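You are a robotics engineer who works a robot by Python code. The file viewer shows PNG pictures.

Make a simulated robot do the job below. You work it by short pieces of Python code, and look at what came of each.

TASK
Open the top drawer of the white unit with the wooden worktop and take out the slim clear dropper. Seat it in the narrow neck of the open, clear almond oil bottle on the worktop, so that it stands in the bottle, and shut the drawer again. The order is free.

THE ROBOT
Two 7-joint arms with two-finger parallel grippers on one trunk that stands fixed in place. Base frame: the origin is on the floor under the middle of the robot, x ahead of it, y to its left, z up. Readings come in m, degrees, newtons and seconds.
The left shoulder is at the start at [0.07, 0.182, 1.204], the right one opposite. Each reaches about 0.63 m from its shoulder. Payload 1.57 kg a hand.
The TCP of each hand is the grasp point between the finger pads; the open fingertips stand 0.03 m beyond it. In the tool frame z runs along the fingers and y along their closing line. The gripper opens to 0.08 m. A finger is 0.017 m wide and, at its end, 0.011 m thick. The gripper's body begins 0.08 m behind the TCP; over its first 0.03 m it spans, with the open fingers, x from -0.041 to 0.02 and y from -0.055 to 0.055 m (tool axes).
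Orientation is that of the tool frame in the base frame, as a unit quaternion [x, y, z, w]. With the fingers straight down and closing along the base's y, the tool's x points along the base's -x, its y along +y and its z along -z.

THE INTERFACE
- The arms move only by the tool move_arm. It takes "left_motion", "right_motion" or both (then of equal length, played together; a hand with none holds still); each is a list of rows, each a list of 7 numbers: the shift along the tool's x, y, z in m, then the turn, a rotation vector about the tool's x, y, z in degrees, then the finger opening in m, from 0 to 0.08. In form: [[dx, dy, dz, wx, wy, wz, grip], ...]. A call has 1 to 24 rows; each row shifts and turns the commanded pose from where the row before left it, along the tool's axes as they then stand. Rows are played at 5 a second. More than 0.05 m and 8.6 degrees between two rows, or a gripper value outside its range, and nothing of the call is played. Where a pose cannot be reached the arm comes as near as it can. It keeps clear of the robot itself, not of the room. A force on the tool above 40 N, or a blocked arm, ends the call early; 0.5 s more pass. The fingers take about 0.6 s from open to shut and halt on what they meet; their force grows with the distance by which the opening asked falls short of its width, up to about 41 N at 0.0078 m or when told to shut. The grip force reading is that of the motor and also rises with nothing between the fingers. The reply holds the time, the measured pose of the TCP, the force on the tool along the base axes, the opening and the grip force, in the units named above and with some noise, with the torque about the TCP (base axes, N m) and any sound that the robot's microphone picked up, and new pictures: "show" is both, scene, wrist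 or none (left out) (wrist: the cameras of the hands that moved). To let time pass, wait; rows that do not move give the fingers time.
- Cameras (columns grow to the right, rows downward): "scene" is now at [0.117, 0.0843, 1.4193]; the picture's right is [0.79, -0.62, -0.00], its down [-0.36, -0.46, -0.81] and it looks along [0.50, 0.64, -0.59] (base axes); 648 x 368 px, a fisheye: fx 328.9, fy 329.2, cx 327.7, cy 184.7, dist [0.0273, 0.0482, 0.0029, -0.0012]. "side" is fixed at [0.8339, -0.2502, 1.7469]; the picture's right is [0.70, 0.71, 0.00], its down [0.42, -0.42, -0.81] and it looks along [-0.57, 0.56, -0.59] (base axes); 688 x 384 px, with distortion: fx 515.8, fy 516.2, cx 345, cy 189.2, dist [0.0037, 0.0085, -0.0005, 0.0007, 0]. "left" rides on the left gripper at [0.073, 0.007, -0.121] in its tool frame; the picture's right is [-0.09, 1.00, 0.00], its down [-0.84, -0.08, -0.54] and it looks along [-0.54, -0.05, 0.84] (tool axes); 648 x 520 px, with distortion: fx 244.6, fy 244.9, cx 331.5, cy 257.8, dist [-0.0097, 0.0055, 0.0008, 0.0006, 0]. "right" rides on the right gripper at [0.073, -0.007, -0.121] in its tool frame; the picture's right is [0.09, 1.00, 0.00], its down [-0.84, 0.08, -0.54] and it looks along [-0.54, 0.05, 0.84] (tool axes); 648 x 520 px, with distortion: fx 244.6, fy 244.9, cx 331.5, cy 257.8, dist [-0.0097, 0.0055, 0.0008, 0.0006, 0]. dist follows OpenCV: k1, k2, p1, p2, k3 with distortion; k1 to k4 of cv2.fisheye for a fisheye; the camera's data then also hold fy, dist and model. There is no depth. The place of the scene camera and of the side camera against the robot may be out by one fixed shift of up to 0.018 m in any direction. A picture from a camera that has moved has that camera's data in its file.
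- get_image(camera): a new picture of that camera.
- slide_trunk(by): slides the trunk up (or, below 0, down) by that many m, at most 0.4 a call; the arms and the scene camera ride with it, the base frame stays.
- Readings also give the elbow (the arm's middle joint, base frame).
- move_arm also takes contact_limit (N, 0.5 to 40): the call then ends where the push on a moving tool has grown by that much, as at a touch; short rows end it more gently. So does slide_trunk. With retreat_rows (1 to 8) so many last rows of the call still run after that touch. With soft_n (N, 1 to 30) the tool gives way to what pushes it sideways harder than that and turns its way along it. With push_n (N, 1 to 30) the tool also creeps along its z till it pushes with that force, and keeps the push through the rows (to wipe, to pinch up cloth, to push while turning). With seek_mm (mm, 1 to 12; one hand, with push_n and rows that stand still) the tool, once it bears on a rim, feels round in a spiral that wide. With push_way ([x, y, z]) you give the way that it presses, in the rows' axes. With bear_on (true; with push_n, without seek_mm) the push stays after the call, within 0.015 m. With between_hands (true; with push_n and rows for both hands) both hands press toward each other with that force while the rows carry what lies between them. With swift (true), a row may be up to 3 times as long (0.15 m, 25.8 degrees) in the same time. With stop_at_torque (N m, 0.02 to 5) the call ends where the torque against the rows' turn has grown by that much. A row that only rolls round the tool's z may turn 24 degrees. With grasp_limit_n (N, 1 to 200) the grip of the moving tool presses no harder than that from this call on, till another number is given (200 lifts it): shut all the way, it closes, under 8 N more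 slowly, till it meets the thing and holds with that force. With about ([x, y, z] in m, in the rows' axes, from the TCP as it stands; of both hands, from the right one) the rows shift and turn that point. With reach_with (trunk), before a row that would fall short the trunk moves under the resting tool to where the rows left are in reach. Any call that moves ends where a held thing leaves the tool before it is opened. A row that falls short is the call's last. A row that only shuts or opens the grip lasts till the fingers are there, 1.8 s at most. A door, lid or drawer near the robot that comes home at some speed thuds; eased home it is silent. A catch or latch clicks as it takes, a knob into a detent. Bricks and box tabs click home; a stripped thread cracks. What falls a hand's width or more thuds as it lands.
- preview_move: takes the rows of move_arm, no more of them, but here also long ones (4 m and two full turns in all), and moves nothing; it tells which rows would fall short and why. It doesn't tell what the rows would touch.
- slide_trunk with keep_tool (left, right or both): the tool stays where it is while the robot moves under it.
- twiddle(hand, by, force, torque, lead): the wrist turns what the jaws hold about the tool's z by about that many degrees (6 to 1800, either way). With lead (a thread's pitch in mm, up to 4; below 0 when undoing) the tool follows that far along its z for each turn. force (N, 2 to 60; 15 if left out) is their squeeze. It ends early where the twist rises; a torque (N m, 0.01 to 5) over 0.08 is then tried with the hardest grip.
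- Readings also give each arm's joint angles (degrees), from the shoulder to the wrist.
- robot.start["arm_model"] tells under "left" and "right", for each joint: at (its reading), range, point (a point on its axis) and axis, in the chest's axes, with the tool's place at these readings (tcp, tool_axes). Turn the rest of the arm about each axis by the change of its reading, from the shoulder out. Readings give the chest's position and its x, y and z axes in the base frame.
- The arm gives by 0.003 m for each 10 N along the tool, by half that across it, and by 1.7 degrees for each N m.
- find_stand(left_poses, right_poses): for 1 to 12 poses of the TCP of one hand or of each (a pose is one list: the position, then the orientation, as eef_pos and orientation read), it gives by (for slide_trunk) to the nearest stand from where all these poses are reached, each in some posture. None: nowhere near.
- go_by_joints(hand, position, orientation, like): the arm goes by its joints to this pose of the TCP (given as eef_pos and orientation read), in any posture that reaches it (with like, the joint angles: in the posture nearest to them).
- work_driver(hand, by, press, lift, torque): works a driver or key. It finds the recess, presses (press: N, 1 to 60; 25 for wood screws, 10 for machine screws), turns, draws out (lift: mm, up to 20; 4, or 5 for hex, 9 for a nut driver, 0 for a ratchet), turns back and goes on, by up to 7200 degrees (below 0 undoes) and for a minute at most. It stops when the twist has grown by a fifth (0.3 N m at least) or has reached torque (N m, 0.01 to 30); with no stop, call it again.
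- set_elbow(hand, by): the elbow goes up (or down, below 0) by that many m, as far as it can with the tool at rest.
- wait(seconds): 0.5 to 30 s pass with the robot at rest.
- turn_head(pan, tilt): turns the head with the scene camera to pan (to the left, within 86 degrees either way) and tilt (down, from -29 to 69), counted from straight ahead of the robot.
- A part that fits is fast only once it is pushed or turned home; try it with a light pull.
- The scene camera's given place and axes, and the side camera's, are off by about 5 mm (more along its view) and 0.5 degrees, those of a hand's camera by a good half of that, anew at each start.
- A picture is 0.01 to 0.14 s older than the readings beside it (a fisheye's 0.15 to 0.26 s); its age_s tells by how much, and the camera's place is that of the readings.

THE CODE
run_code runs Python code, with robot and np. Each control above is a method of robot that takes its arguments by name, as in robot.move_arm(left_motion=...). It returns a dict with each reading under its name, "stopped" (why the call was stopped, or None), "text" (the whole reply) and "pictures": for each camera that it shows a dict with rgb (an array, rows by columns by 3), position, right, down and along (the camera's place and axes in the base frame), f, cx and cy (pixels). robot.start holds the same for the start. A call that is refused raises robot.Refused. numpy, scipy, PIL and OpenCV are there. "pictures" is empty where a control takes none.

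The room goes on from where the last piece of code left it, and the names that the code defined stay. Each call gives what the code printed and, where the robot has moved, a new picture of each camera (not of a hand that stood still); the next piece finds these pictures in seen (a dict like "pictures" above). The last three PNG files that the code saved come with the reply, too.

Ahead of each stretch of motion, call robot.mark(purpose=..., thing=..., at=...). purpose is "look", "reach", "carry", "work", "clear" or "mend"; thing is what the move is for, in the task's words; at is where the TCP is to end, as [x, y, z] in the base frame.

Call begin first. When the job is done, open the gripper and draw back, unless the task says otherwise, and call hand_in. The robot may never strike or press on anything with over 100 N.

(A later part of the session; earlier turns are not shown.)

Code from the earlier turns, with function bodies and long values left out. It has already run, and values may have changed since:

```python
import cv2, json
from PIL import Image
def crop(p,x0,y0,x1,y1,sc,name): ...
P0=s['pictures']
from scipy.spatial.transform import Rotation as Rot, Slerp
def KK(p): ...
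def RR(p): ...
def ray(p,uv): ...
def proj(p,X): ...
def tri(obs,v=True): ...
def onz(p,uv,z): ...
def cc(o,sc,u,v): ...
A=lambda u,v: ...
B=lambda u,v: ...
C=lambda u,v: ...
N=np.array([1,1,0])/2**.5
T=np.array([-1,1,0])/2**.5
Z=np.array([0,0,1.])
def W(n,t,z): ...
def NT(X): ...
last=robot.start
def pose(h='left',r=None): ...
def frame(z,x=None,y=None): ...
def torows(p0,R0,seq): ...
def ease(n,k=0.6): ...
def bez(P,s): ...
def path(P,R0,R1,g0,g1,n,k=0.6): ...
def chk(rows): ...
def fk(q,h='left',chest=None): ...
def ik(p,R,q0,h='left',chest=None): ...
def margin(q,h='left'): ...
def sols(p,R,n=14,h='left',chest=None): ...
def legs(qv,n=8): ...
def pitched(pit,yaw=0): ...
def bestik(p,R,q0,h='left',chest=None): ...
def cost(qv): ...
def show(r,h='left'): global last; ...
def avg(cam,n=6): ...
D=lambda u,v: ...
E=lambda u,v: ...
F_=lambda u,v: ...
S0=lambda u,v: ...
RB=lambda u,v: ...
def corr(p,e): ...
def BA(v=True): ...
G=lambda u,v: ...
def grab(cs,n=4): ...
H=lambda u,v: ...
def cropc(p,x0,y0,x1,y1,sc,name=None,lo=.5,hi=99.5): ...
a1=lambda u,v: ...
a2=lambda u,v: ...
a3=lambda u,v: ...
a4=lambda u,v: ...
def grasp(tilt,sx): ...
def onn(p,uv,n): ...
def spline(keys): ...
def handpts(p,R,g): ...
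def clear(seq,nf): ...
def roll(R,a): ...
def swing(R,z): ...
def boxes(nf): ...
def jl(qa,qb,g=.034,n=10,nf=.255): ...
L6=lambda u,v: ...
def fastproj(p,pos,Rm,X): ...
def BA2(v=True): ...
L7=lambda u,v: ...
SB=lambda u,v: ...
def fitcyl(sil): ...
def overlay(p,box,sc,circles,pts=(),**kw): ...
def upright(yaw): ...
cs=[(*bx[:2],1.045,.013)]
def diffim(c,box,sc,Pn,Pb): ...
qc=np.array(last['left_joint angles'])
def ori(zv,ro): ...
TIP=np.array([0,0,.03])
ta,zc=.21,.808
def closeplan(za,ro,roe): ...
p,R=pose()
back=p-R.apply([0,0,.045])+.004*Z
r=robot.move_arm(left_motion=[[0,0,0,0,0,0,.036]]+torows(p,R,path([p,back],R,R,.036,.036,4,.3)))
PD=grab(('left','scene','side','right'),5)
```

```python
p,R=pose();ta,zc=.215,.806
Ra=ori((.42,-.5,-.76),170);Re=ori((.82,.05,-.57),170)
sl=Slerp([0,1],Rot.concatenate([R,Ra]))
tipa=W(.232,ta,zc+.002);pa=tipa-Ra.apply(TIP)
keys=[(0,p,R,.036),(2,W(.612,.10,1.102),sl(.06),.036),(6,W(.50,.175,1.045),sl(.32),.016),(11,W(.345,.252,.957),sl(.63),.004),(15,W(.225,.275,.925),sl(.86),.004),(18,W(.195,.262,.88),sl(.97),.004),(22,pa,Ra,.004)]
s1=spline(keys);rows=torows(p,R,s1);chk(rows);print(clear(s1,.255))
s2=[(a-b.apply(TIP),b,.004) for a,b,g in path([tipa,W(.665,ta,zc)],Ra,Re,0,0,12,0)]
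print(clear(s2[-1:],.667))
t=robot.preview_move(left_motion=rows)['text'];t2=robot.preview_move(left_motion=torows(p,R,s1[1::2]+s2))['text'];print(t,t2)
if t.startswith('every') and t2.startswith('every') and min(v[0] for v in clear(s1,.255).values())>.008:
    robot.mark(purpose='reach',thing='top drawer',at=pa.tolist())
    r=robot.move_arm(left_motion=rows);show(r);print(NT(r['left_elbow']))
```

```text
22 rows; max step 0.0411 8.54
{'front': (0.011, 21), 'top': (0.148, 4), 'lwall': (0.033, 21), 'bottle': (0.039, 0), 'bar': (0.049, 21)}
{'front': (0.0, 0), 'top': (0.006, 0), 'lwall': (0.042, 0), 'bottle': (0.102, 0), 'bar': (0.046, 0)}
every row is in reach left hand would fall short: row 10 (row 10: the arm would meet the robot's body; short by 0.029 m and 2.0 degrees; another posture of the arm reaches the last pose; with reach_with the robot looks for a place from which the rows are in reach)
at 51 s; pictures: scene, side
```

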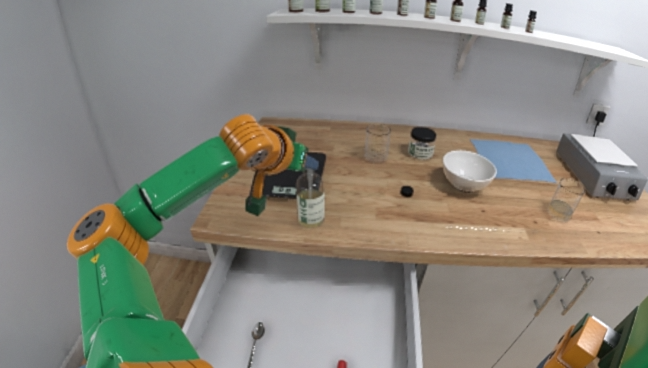

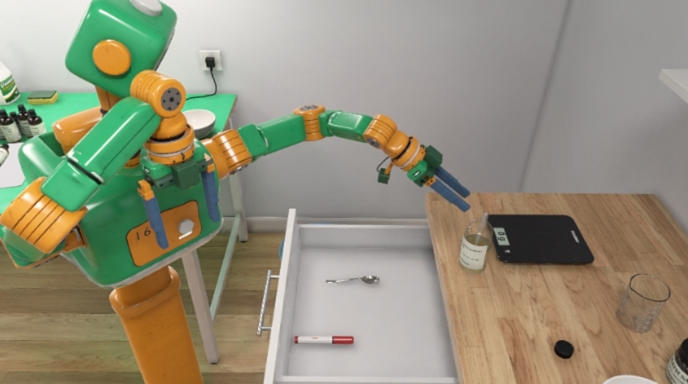

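```python
ta,zc=.22,.798
Ra=ori((.39,-.62,-.68),163);Re=ori((.84,.07,-.54),170)
sl=Slerp([0,1],Rot.concatenate([R,Ra]))
tipa=W(.232,ta,zc+.002);pa=tipa-Ra.apply(TIP)
keys=[(0,p,R,.036),(2,W(.612,.10,1.102),sl(.06),.036),(7,W(.49,.185,1.04),sl(.34),.016),(12,W(.345,.262,.957),sl(.63),.004),(16,W(.225,.288,.922),sl(.85),.004),(19,W(.195,.276,.875),sl(.96),.004),(23,pa,Ra,.004)]
s1=spline(keys);rows=torows(p,R,s1);chk(rows);print(clear(s1,.255))
s2=[(a-b.apply(TIP),b,.004) for a,b,g in path([tipa,W(.665,ta,zc)],Ra,Re,0,0,12,0)]
print(clear(s2[-1:],.667));print(handpts(pa,Ra,.004)[32:].max(0))
t=robot.preview_move(left_motion=rows)['text'];t2=robot.preview_move(left_motion=torows(p,R,s1[0::2]+s2))['text'];print(t,t2)
if t.startswith('every') and t2.startswith('every') and min(v[0] for v in clear(s1,.255).values())>.008:
    robot.mark(purpose='reach',thing='top drawer',at=pa.tolist())
    r=robot.move_arm(left_motion=rows);show(r);print(NT(r['left_elbow']))
```

```text
23 rows; max step 0.0386 7.93
{'front': (0.011, 22), 'top': (0.148, 4), 'lwall': (0.026, 22), 'bottle': (0.039, 0), 'bar': (0.054, 22)}
{'front': (0.0, 0), 'top': (0.015, 0), 'lwall': (0.037, 0), 'bottle': (0.104, 0), 'bar': (0.05, 0)}
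[0.246  0.3514 0.99  ]
every row is in reach every row is in reach
t 56.9 stopped None
 NT [0.2174 0.2354 0.8201] x [-0.0408 -0.7489  0.6615] z [ 0.3912 -0.6211 -0.6791] F(nt) [-0.1  0.4  0.1] tq [-0.03, 0.01, -0.03] gap 0.003 0.0 q [-43.0, -4.6, 91.6, 65.9, -95.7, 99.3, -153.7] chest [-0.0005, 0.0006, 1.2036]
  left joints allow a turn about the tool's z of [10.0, -330.0]
[0.0737 0.187  1.0443]
at 57 s; pictures: scene, left, side
```

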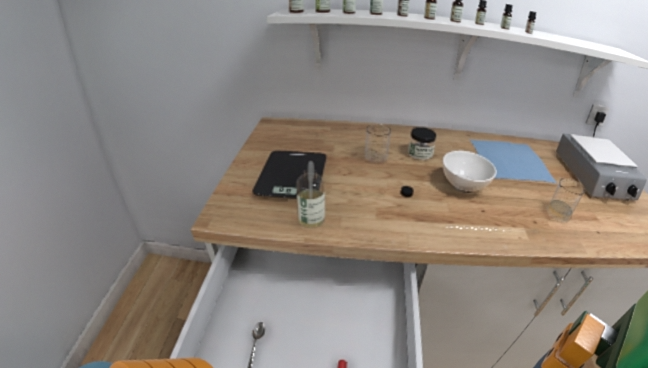

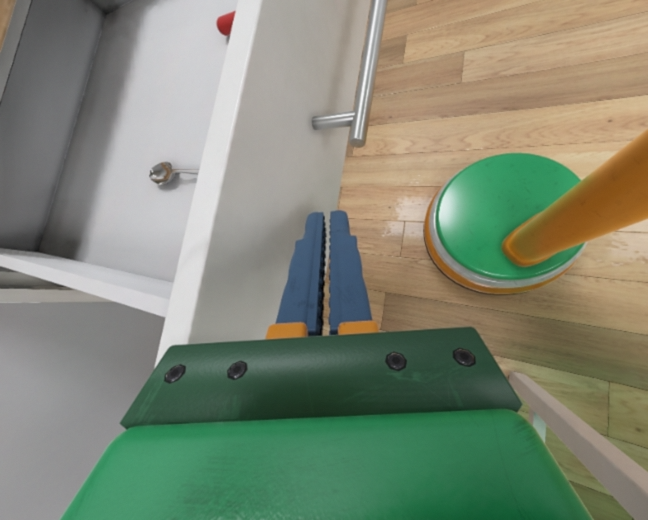

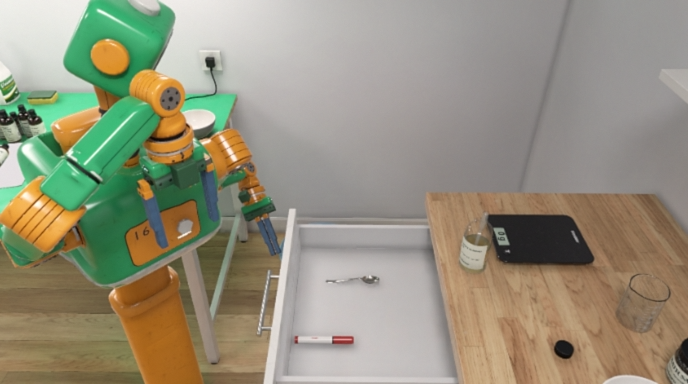

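```python
p,R=pose();t0_=p+R.apply(TIP)
w=np.r_[.3,.3,.35,.5,.7,.9,np.ones(13),.9,.7,.5,.35,.25];ss=np.cumsum(w)/w.sum();sl=Slerp([0,1],Rot.concatenate([R,Re]))
s2=[(t0_+(W(.628,ta,zc)-t0_)*s-sl(min(s,1)).apply(TIP),sl(min(s,1)),.004) for s in ss]
rows=torows(p,R,s2);chk(rows);t=robot.preview_move(left_motion=rows)['text'];print(t,clear(s2,.9)['top'])
if t.startswith('every'):
    robot.mark(purpose='work',thing='top drawer',at=(W(.66,ta,zc)-Re.apply(TIP)).tolist())
    r=robot.move_arm(left_motion=rows);show(r)
    if r['stopped'] is None:
        p,R=pose()
        ds=[.005,.010,.015,.019,.022,.025,.027,.029,.031,.033,.035,.037,.039,.041,.043]
        r=robot.move_arm(left_motion=torows(p,R,[(p+N*d,R,.004) for d in ds]),contact_limit=9);show(r)
        p,R=pose();print('tip',NT(p+R.apply(TIP)))
```

```text
24 rows; max step 0.0208 2.76
every row is in reach (0.04, 23)
t 62.2 stopped None
 NT [0.6032 0.2174 0.8145] x [ 0.1496 -0.9827  0.1091] z [ 0.8373  0.0672 -0.5426] F(nt) [-4.7 -1.6  0.7] tq [0.0, -0.02, -0.07] gap 0.003 0.0 q [6.7, 16.7, 72.5, 56.7, -135.3, 27.3, -138.4] chest [0.0003, 0.0003, 1.2036]
  left joints allow a turn about the tool's z of [110.0, -360.0]
t 65.1 stopped stopped in row 12 (left hand): the force on the tool changed by as much as was asked; the commanded pose now lies on the row's line, as far along as the tool got
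 NT [0.6363 0.2181 0.8124] x [ 0.1474 -0.9833  0.107 ] z [ 0.8345  0.0656 -0.5471] F(nt) [-5.8 -0.4 -0.3] tq [-0.03, 0.0, -0.03] gap 0.0028 0.1 q [12.8, 28.9, 67.3, 34.8, -124.0, 20.1, -149.7] chest [0.0004, 0.0005, 1.2045]
  left joints allow a turn about the tool's z of [120.0, -360.0]
  heard click
  stopped in row 12 (left hand) the force on the tool changed by as much as was asked; the commanded pose now lies on the row's line, as far along as the tool got
tip [0.6613 0.22   0.796 ]
at 65 s; pictures: scene, left, side
```

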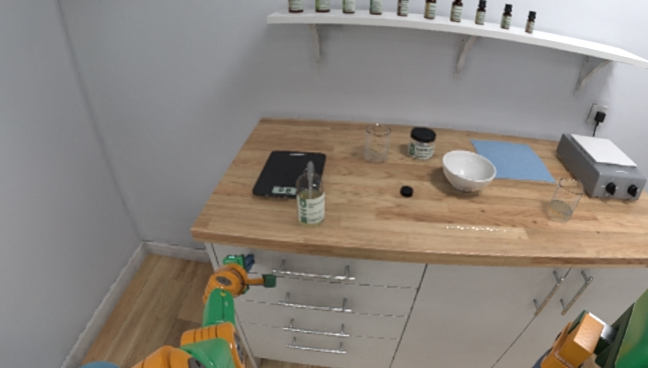

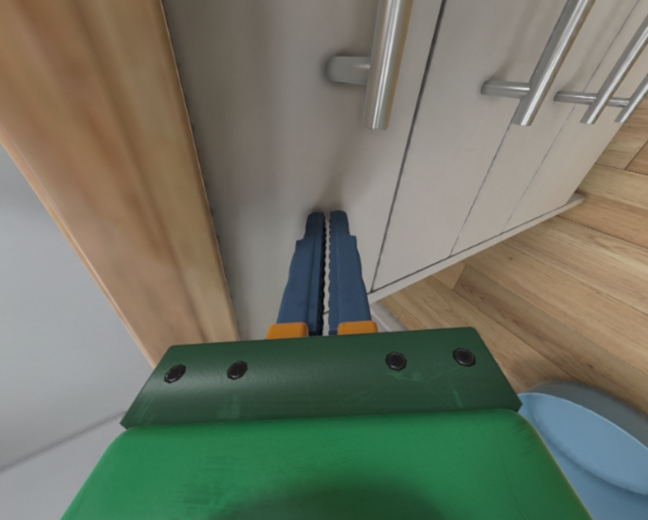

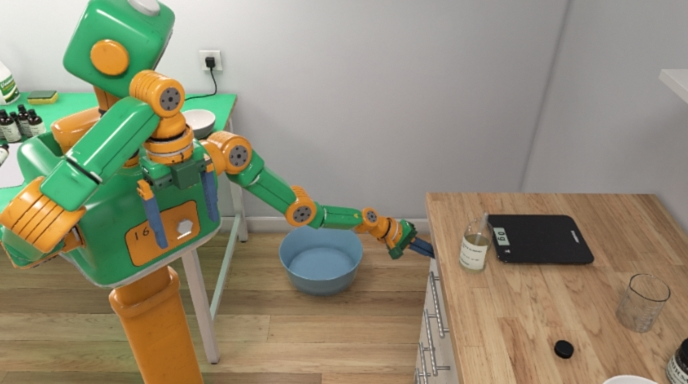

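```python
p,R=pose();end=p-R.apply([0,0,.14])
seq=[(a,b,g) for (a,b,_),g in zip(path([p,end],R,R,0,0,8,.6),[.004,.004,.004,.02,.04,.06,.08,.08])]
rows=torows(p,R,seq);print(clear(seq[1:],.667));t=robot.preview_move(left_motion=rows)['text'];print(t)
if t.startswith('every'):
    robot.mark(purpose='clear',thing='top drawer',at=end.tolist())
    r=robot.move_arm(left_motion=rows);show(r)
PE=grab(('left','scene','side','right'),4)
big=lambda p,b,s:cv2.resize(np.ascontiguousarray(p['rgb'][b[1]:b[3],b[0]:b[2]]),None,fx=s,fy=s,interpolation=cv2.INTER_CUBIC)
Image.fromarray(np.hstack([big(P0['side'],(405,200,510,384),6),big(PE['side'],(405,200,510,384),6)])).save('a.png')
Image.fromarray(np.hstack([big(P0['right'],(440,160,648,345),4),big(PE['right'],(440,160,648,345),4)])).save('b.png')
```

```text
{'front': (0.02, 0), 'top': (0.018, 2), 'lwall': (0.045, 0), 'bottle': (0.129, 0), 'bar': (0.05, 1)}
every row is in reach
t 67.6 stopped None
 NT [0.5181 0.2095 0.8904] x [ 0.1547 -0.9825  0.1033] z [ 0.8382  0.0752 -0.5401] F(nt) [ 0.4  0.1 -1.2] tq [-0.03, 0.03, 0.02] gap 0.08 0.1 q [-5.0, -5.9, 76.7, 108.3, -147.9, 50.4, -116.7] chest [0.0007, 0.002, 1.2049]
  left joints allow a turn about the tool's z of [110.0, -350.0]
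left pos sd [0. 0. 0.]
scene pos sd [0. 0. 0.]
side pos sd [0. 0. 0.]
right pos sd [0. 0. 0.]
at 68 s; pictures: scene, left, side, a.png, b.png
```

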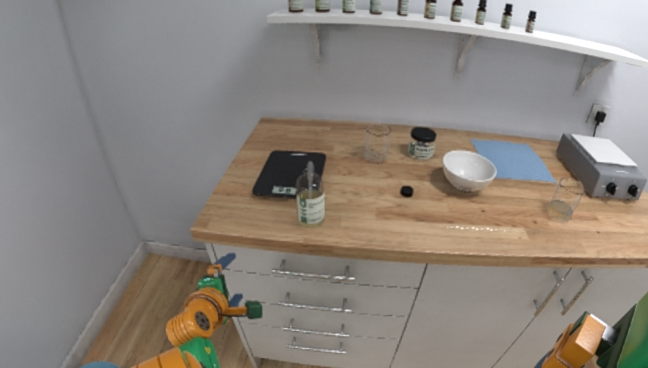

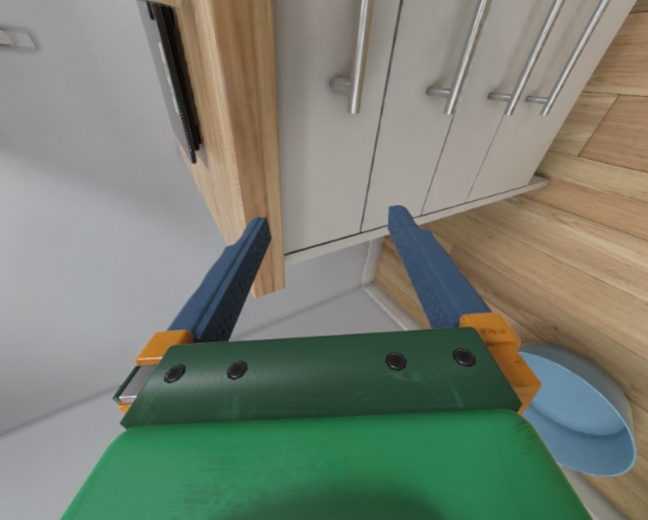

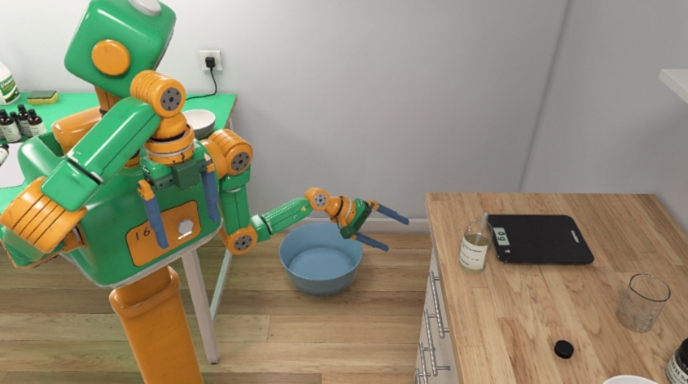

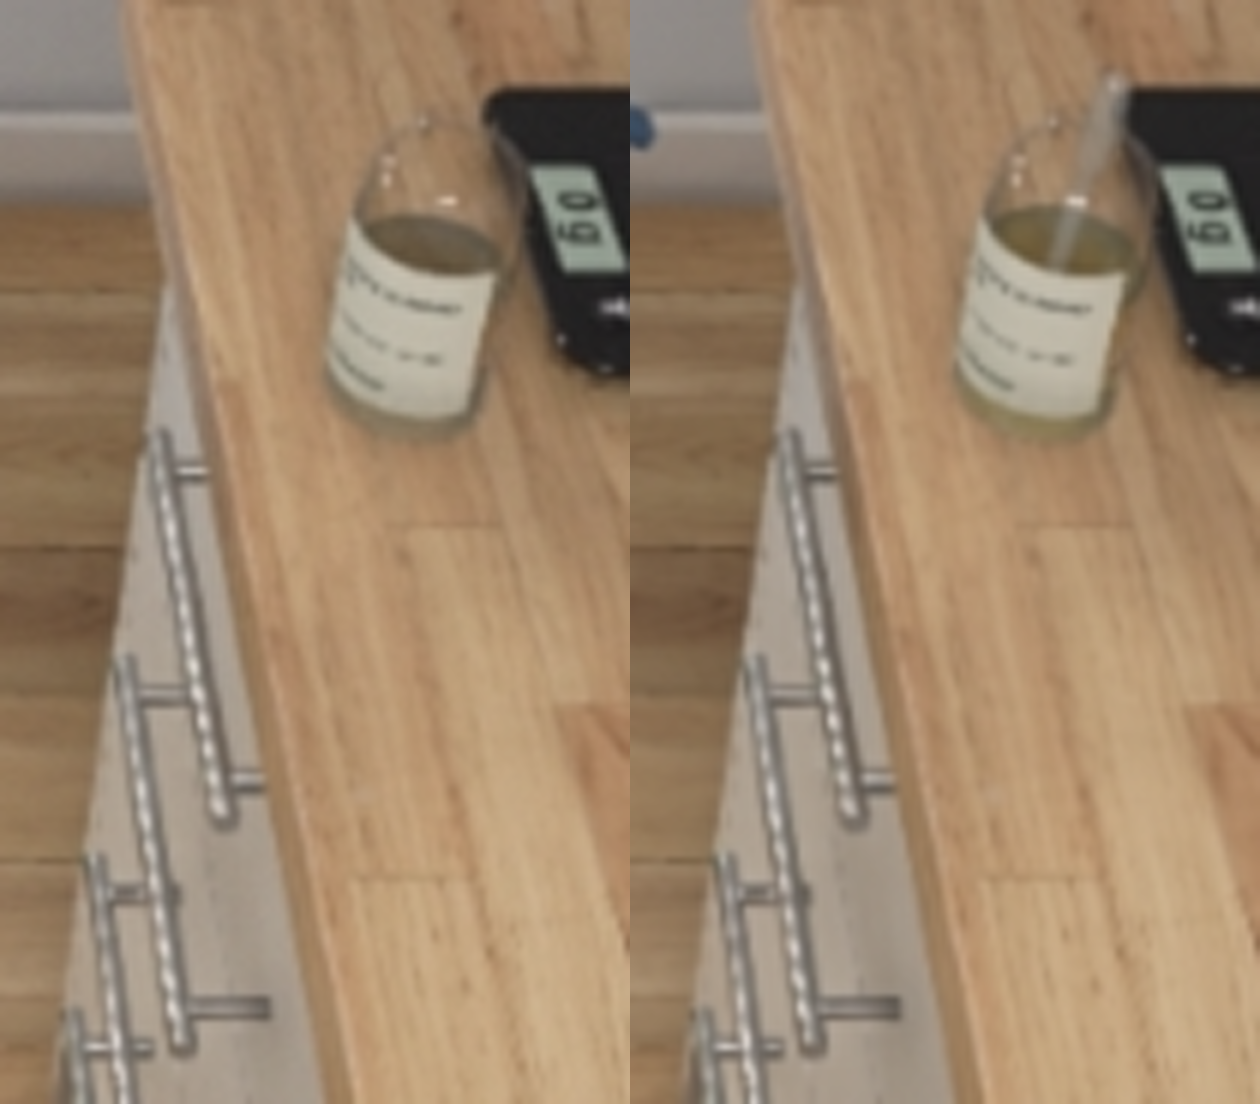

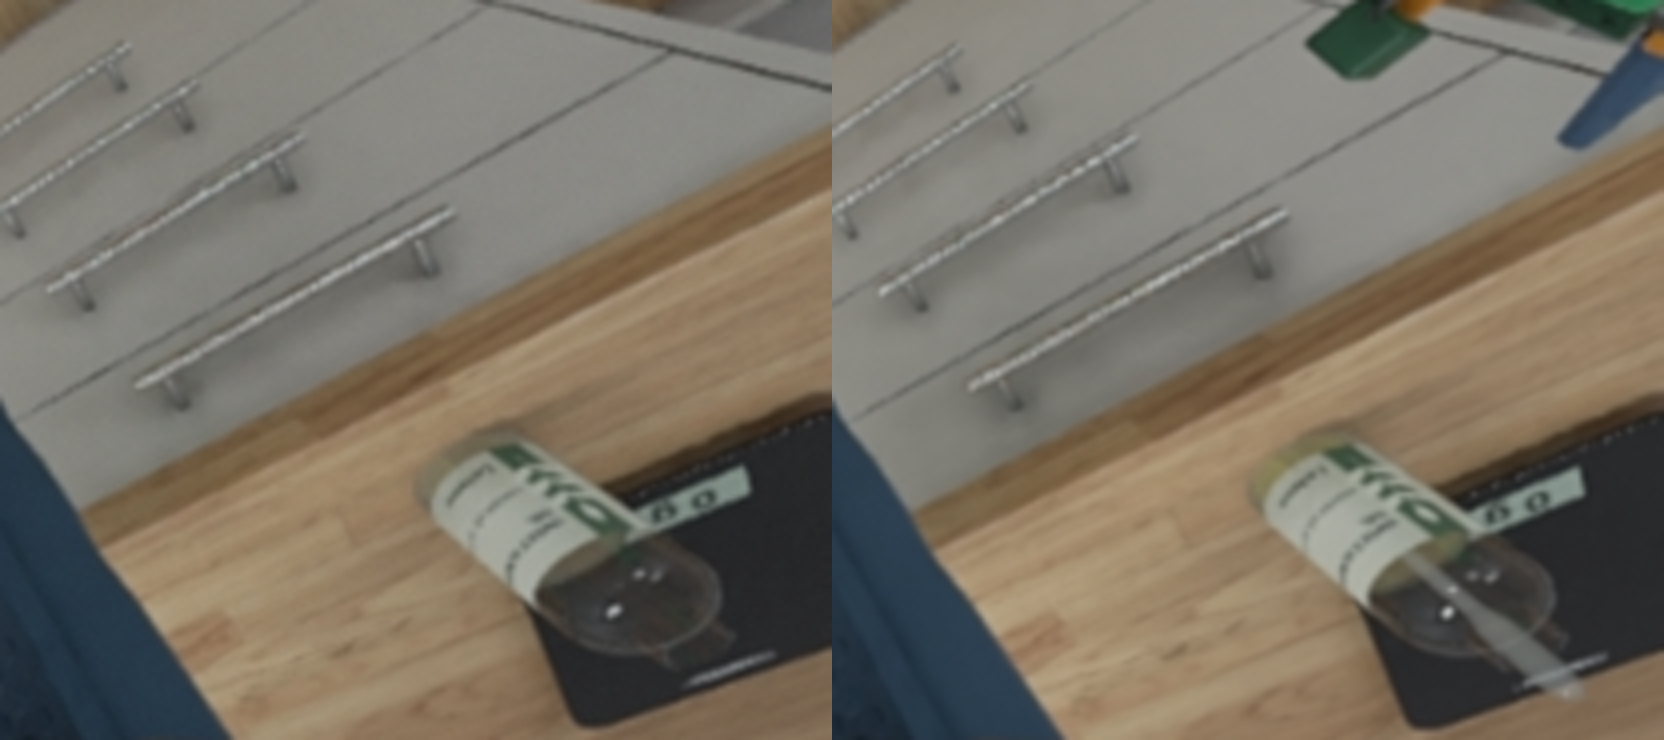

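Request:
hand_in()

```text
Handed in.
```

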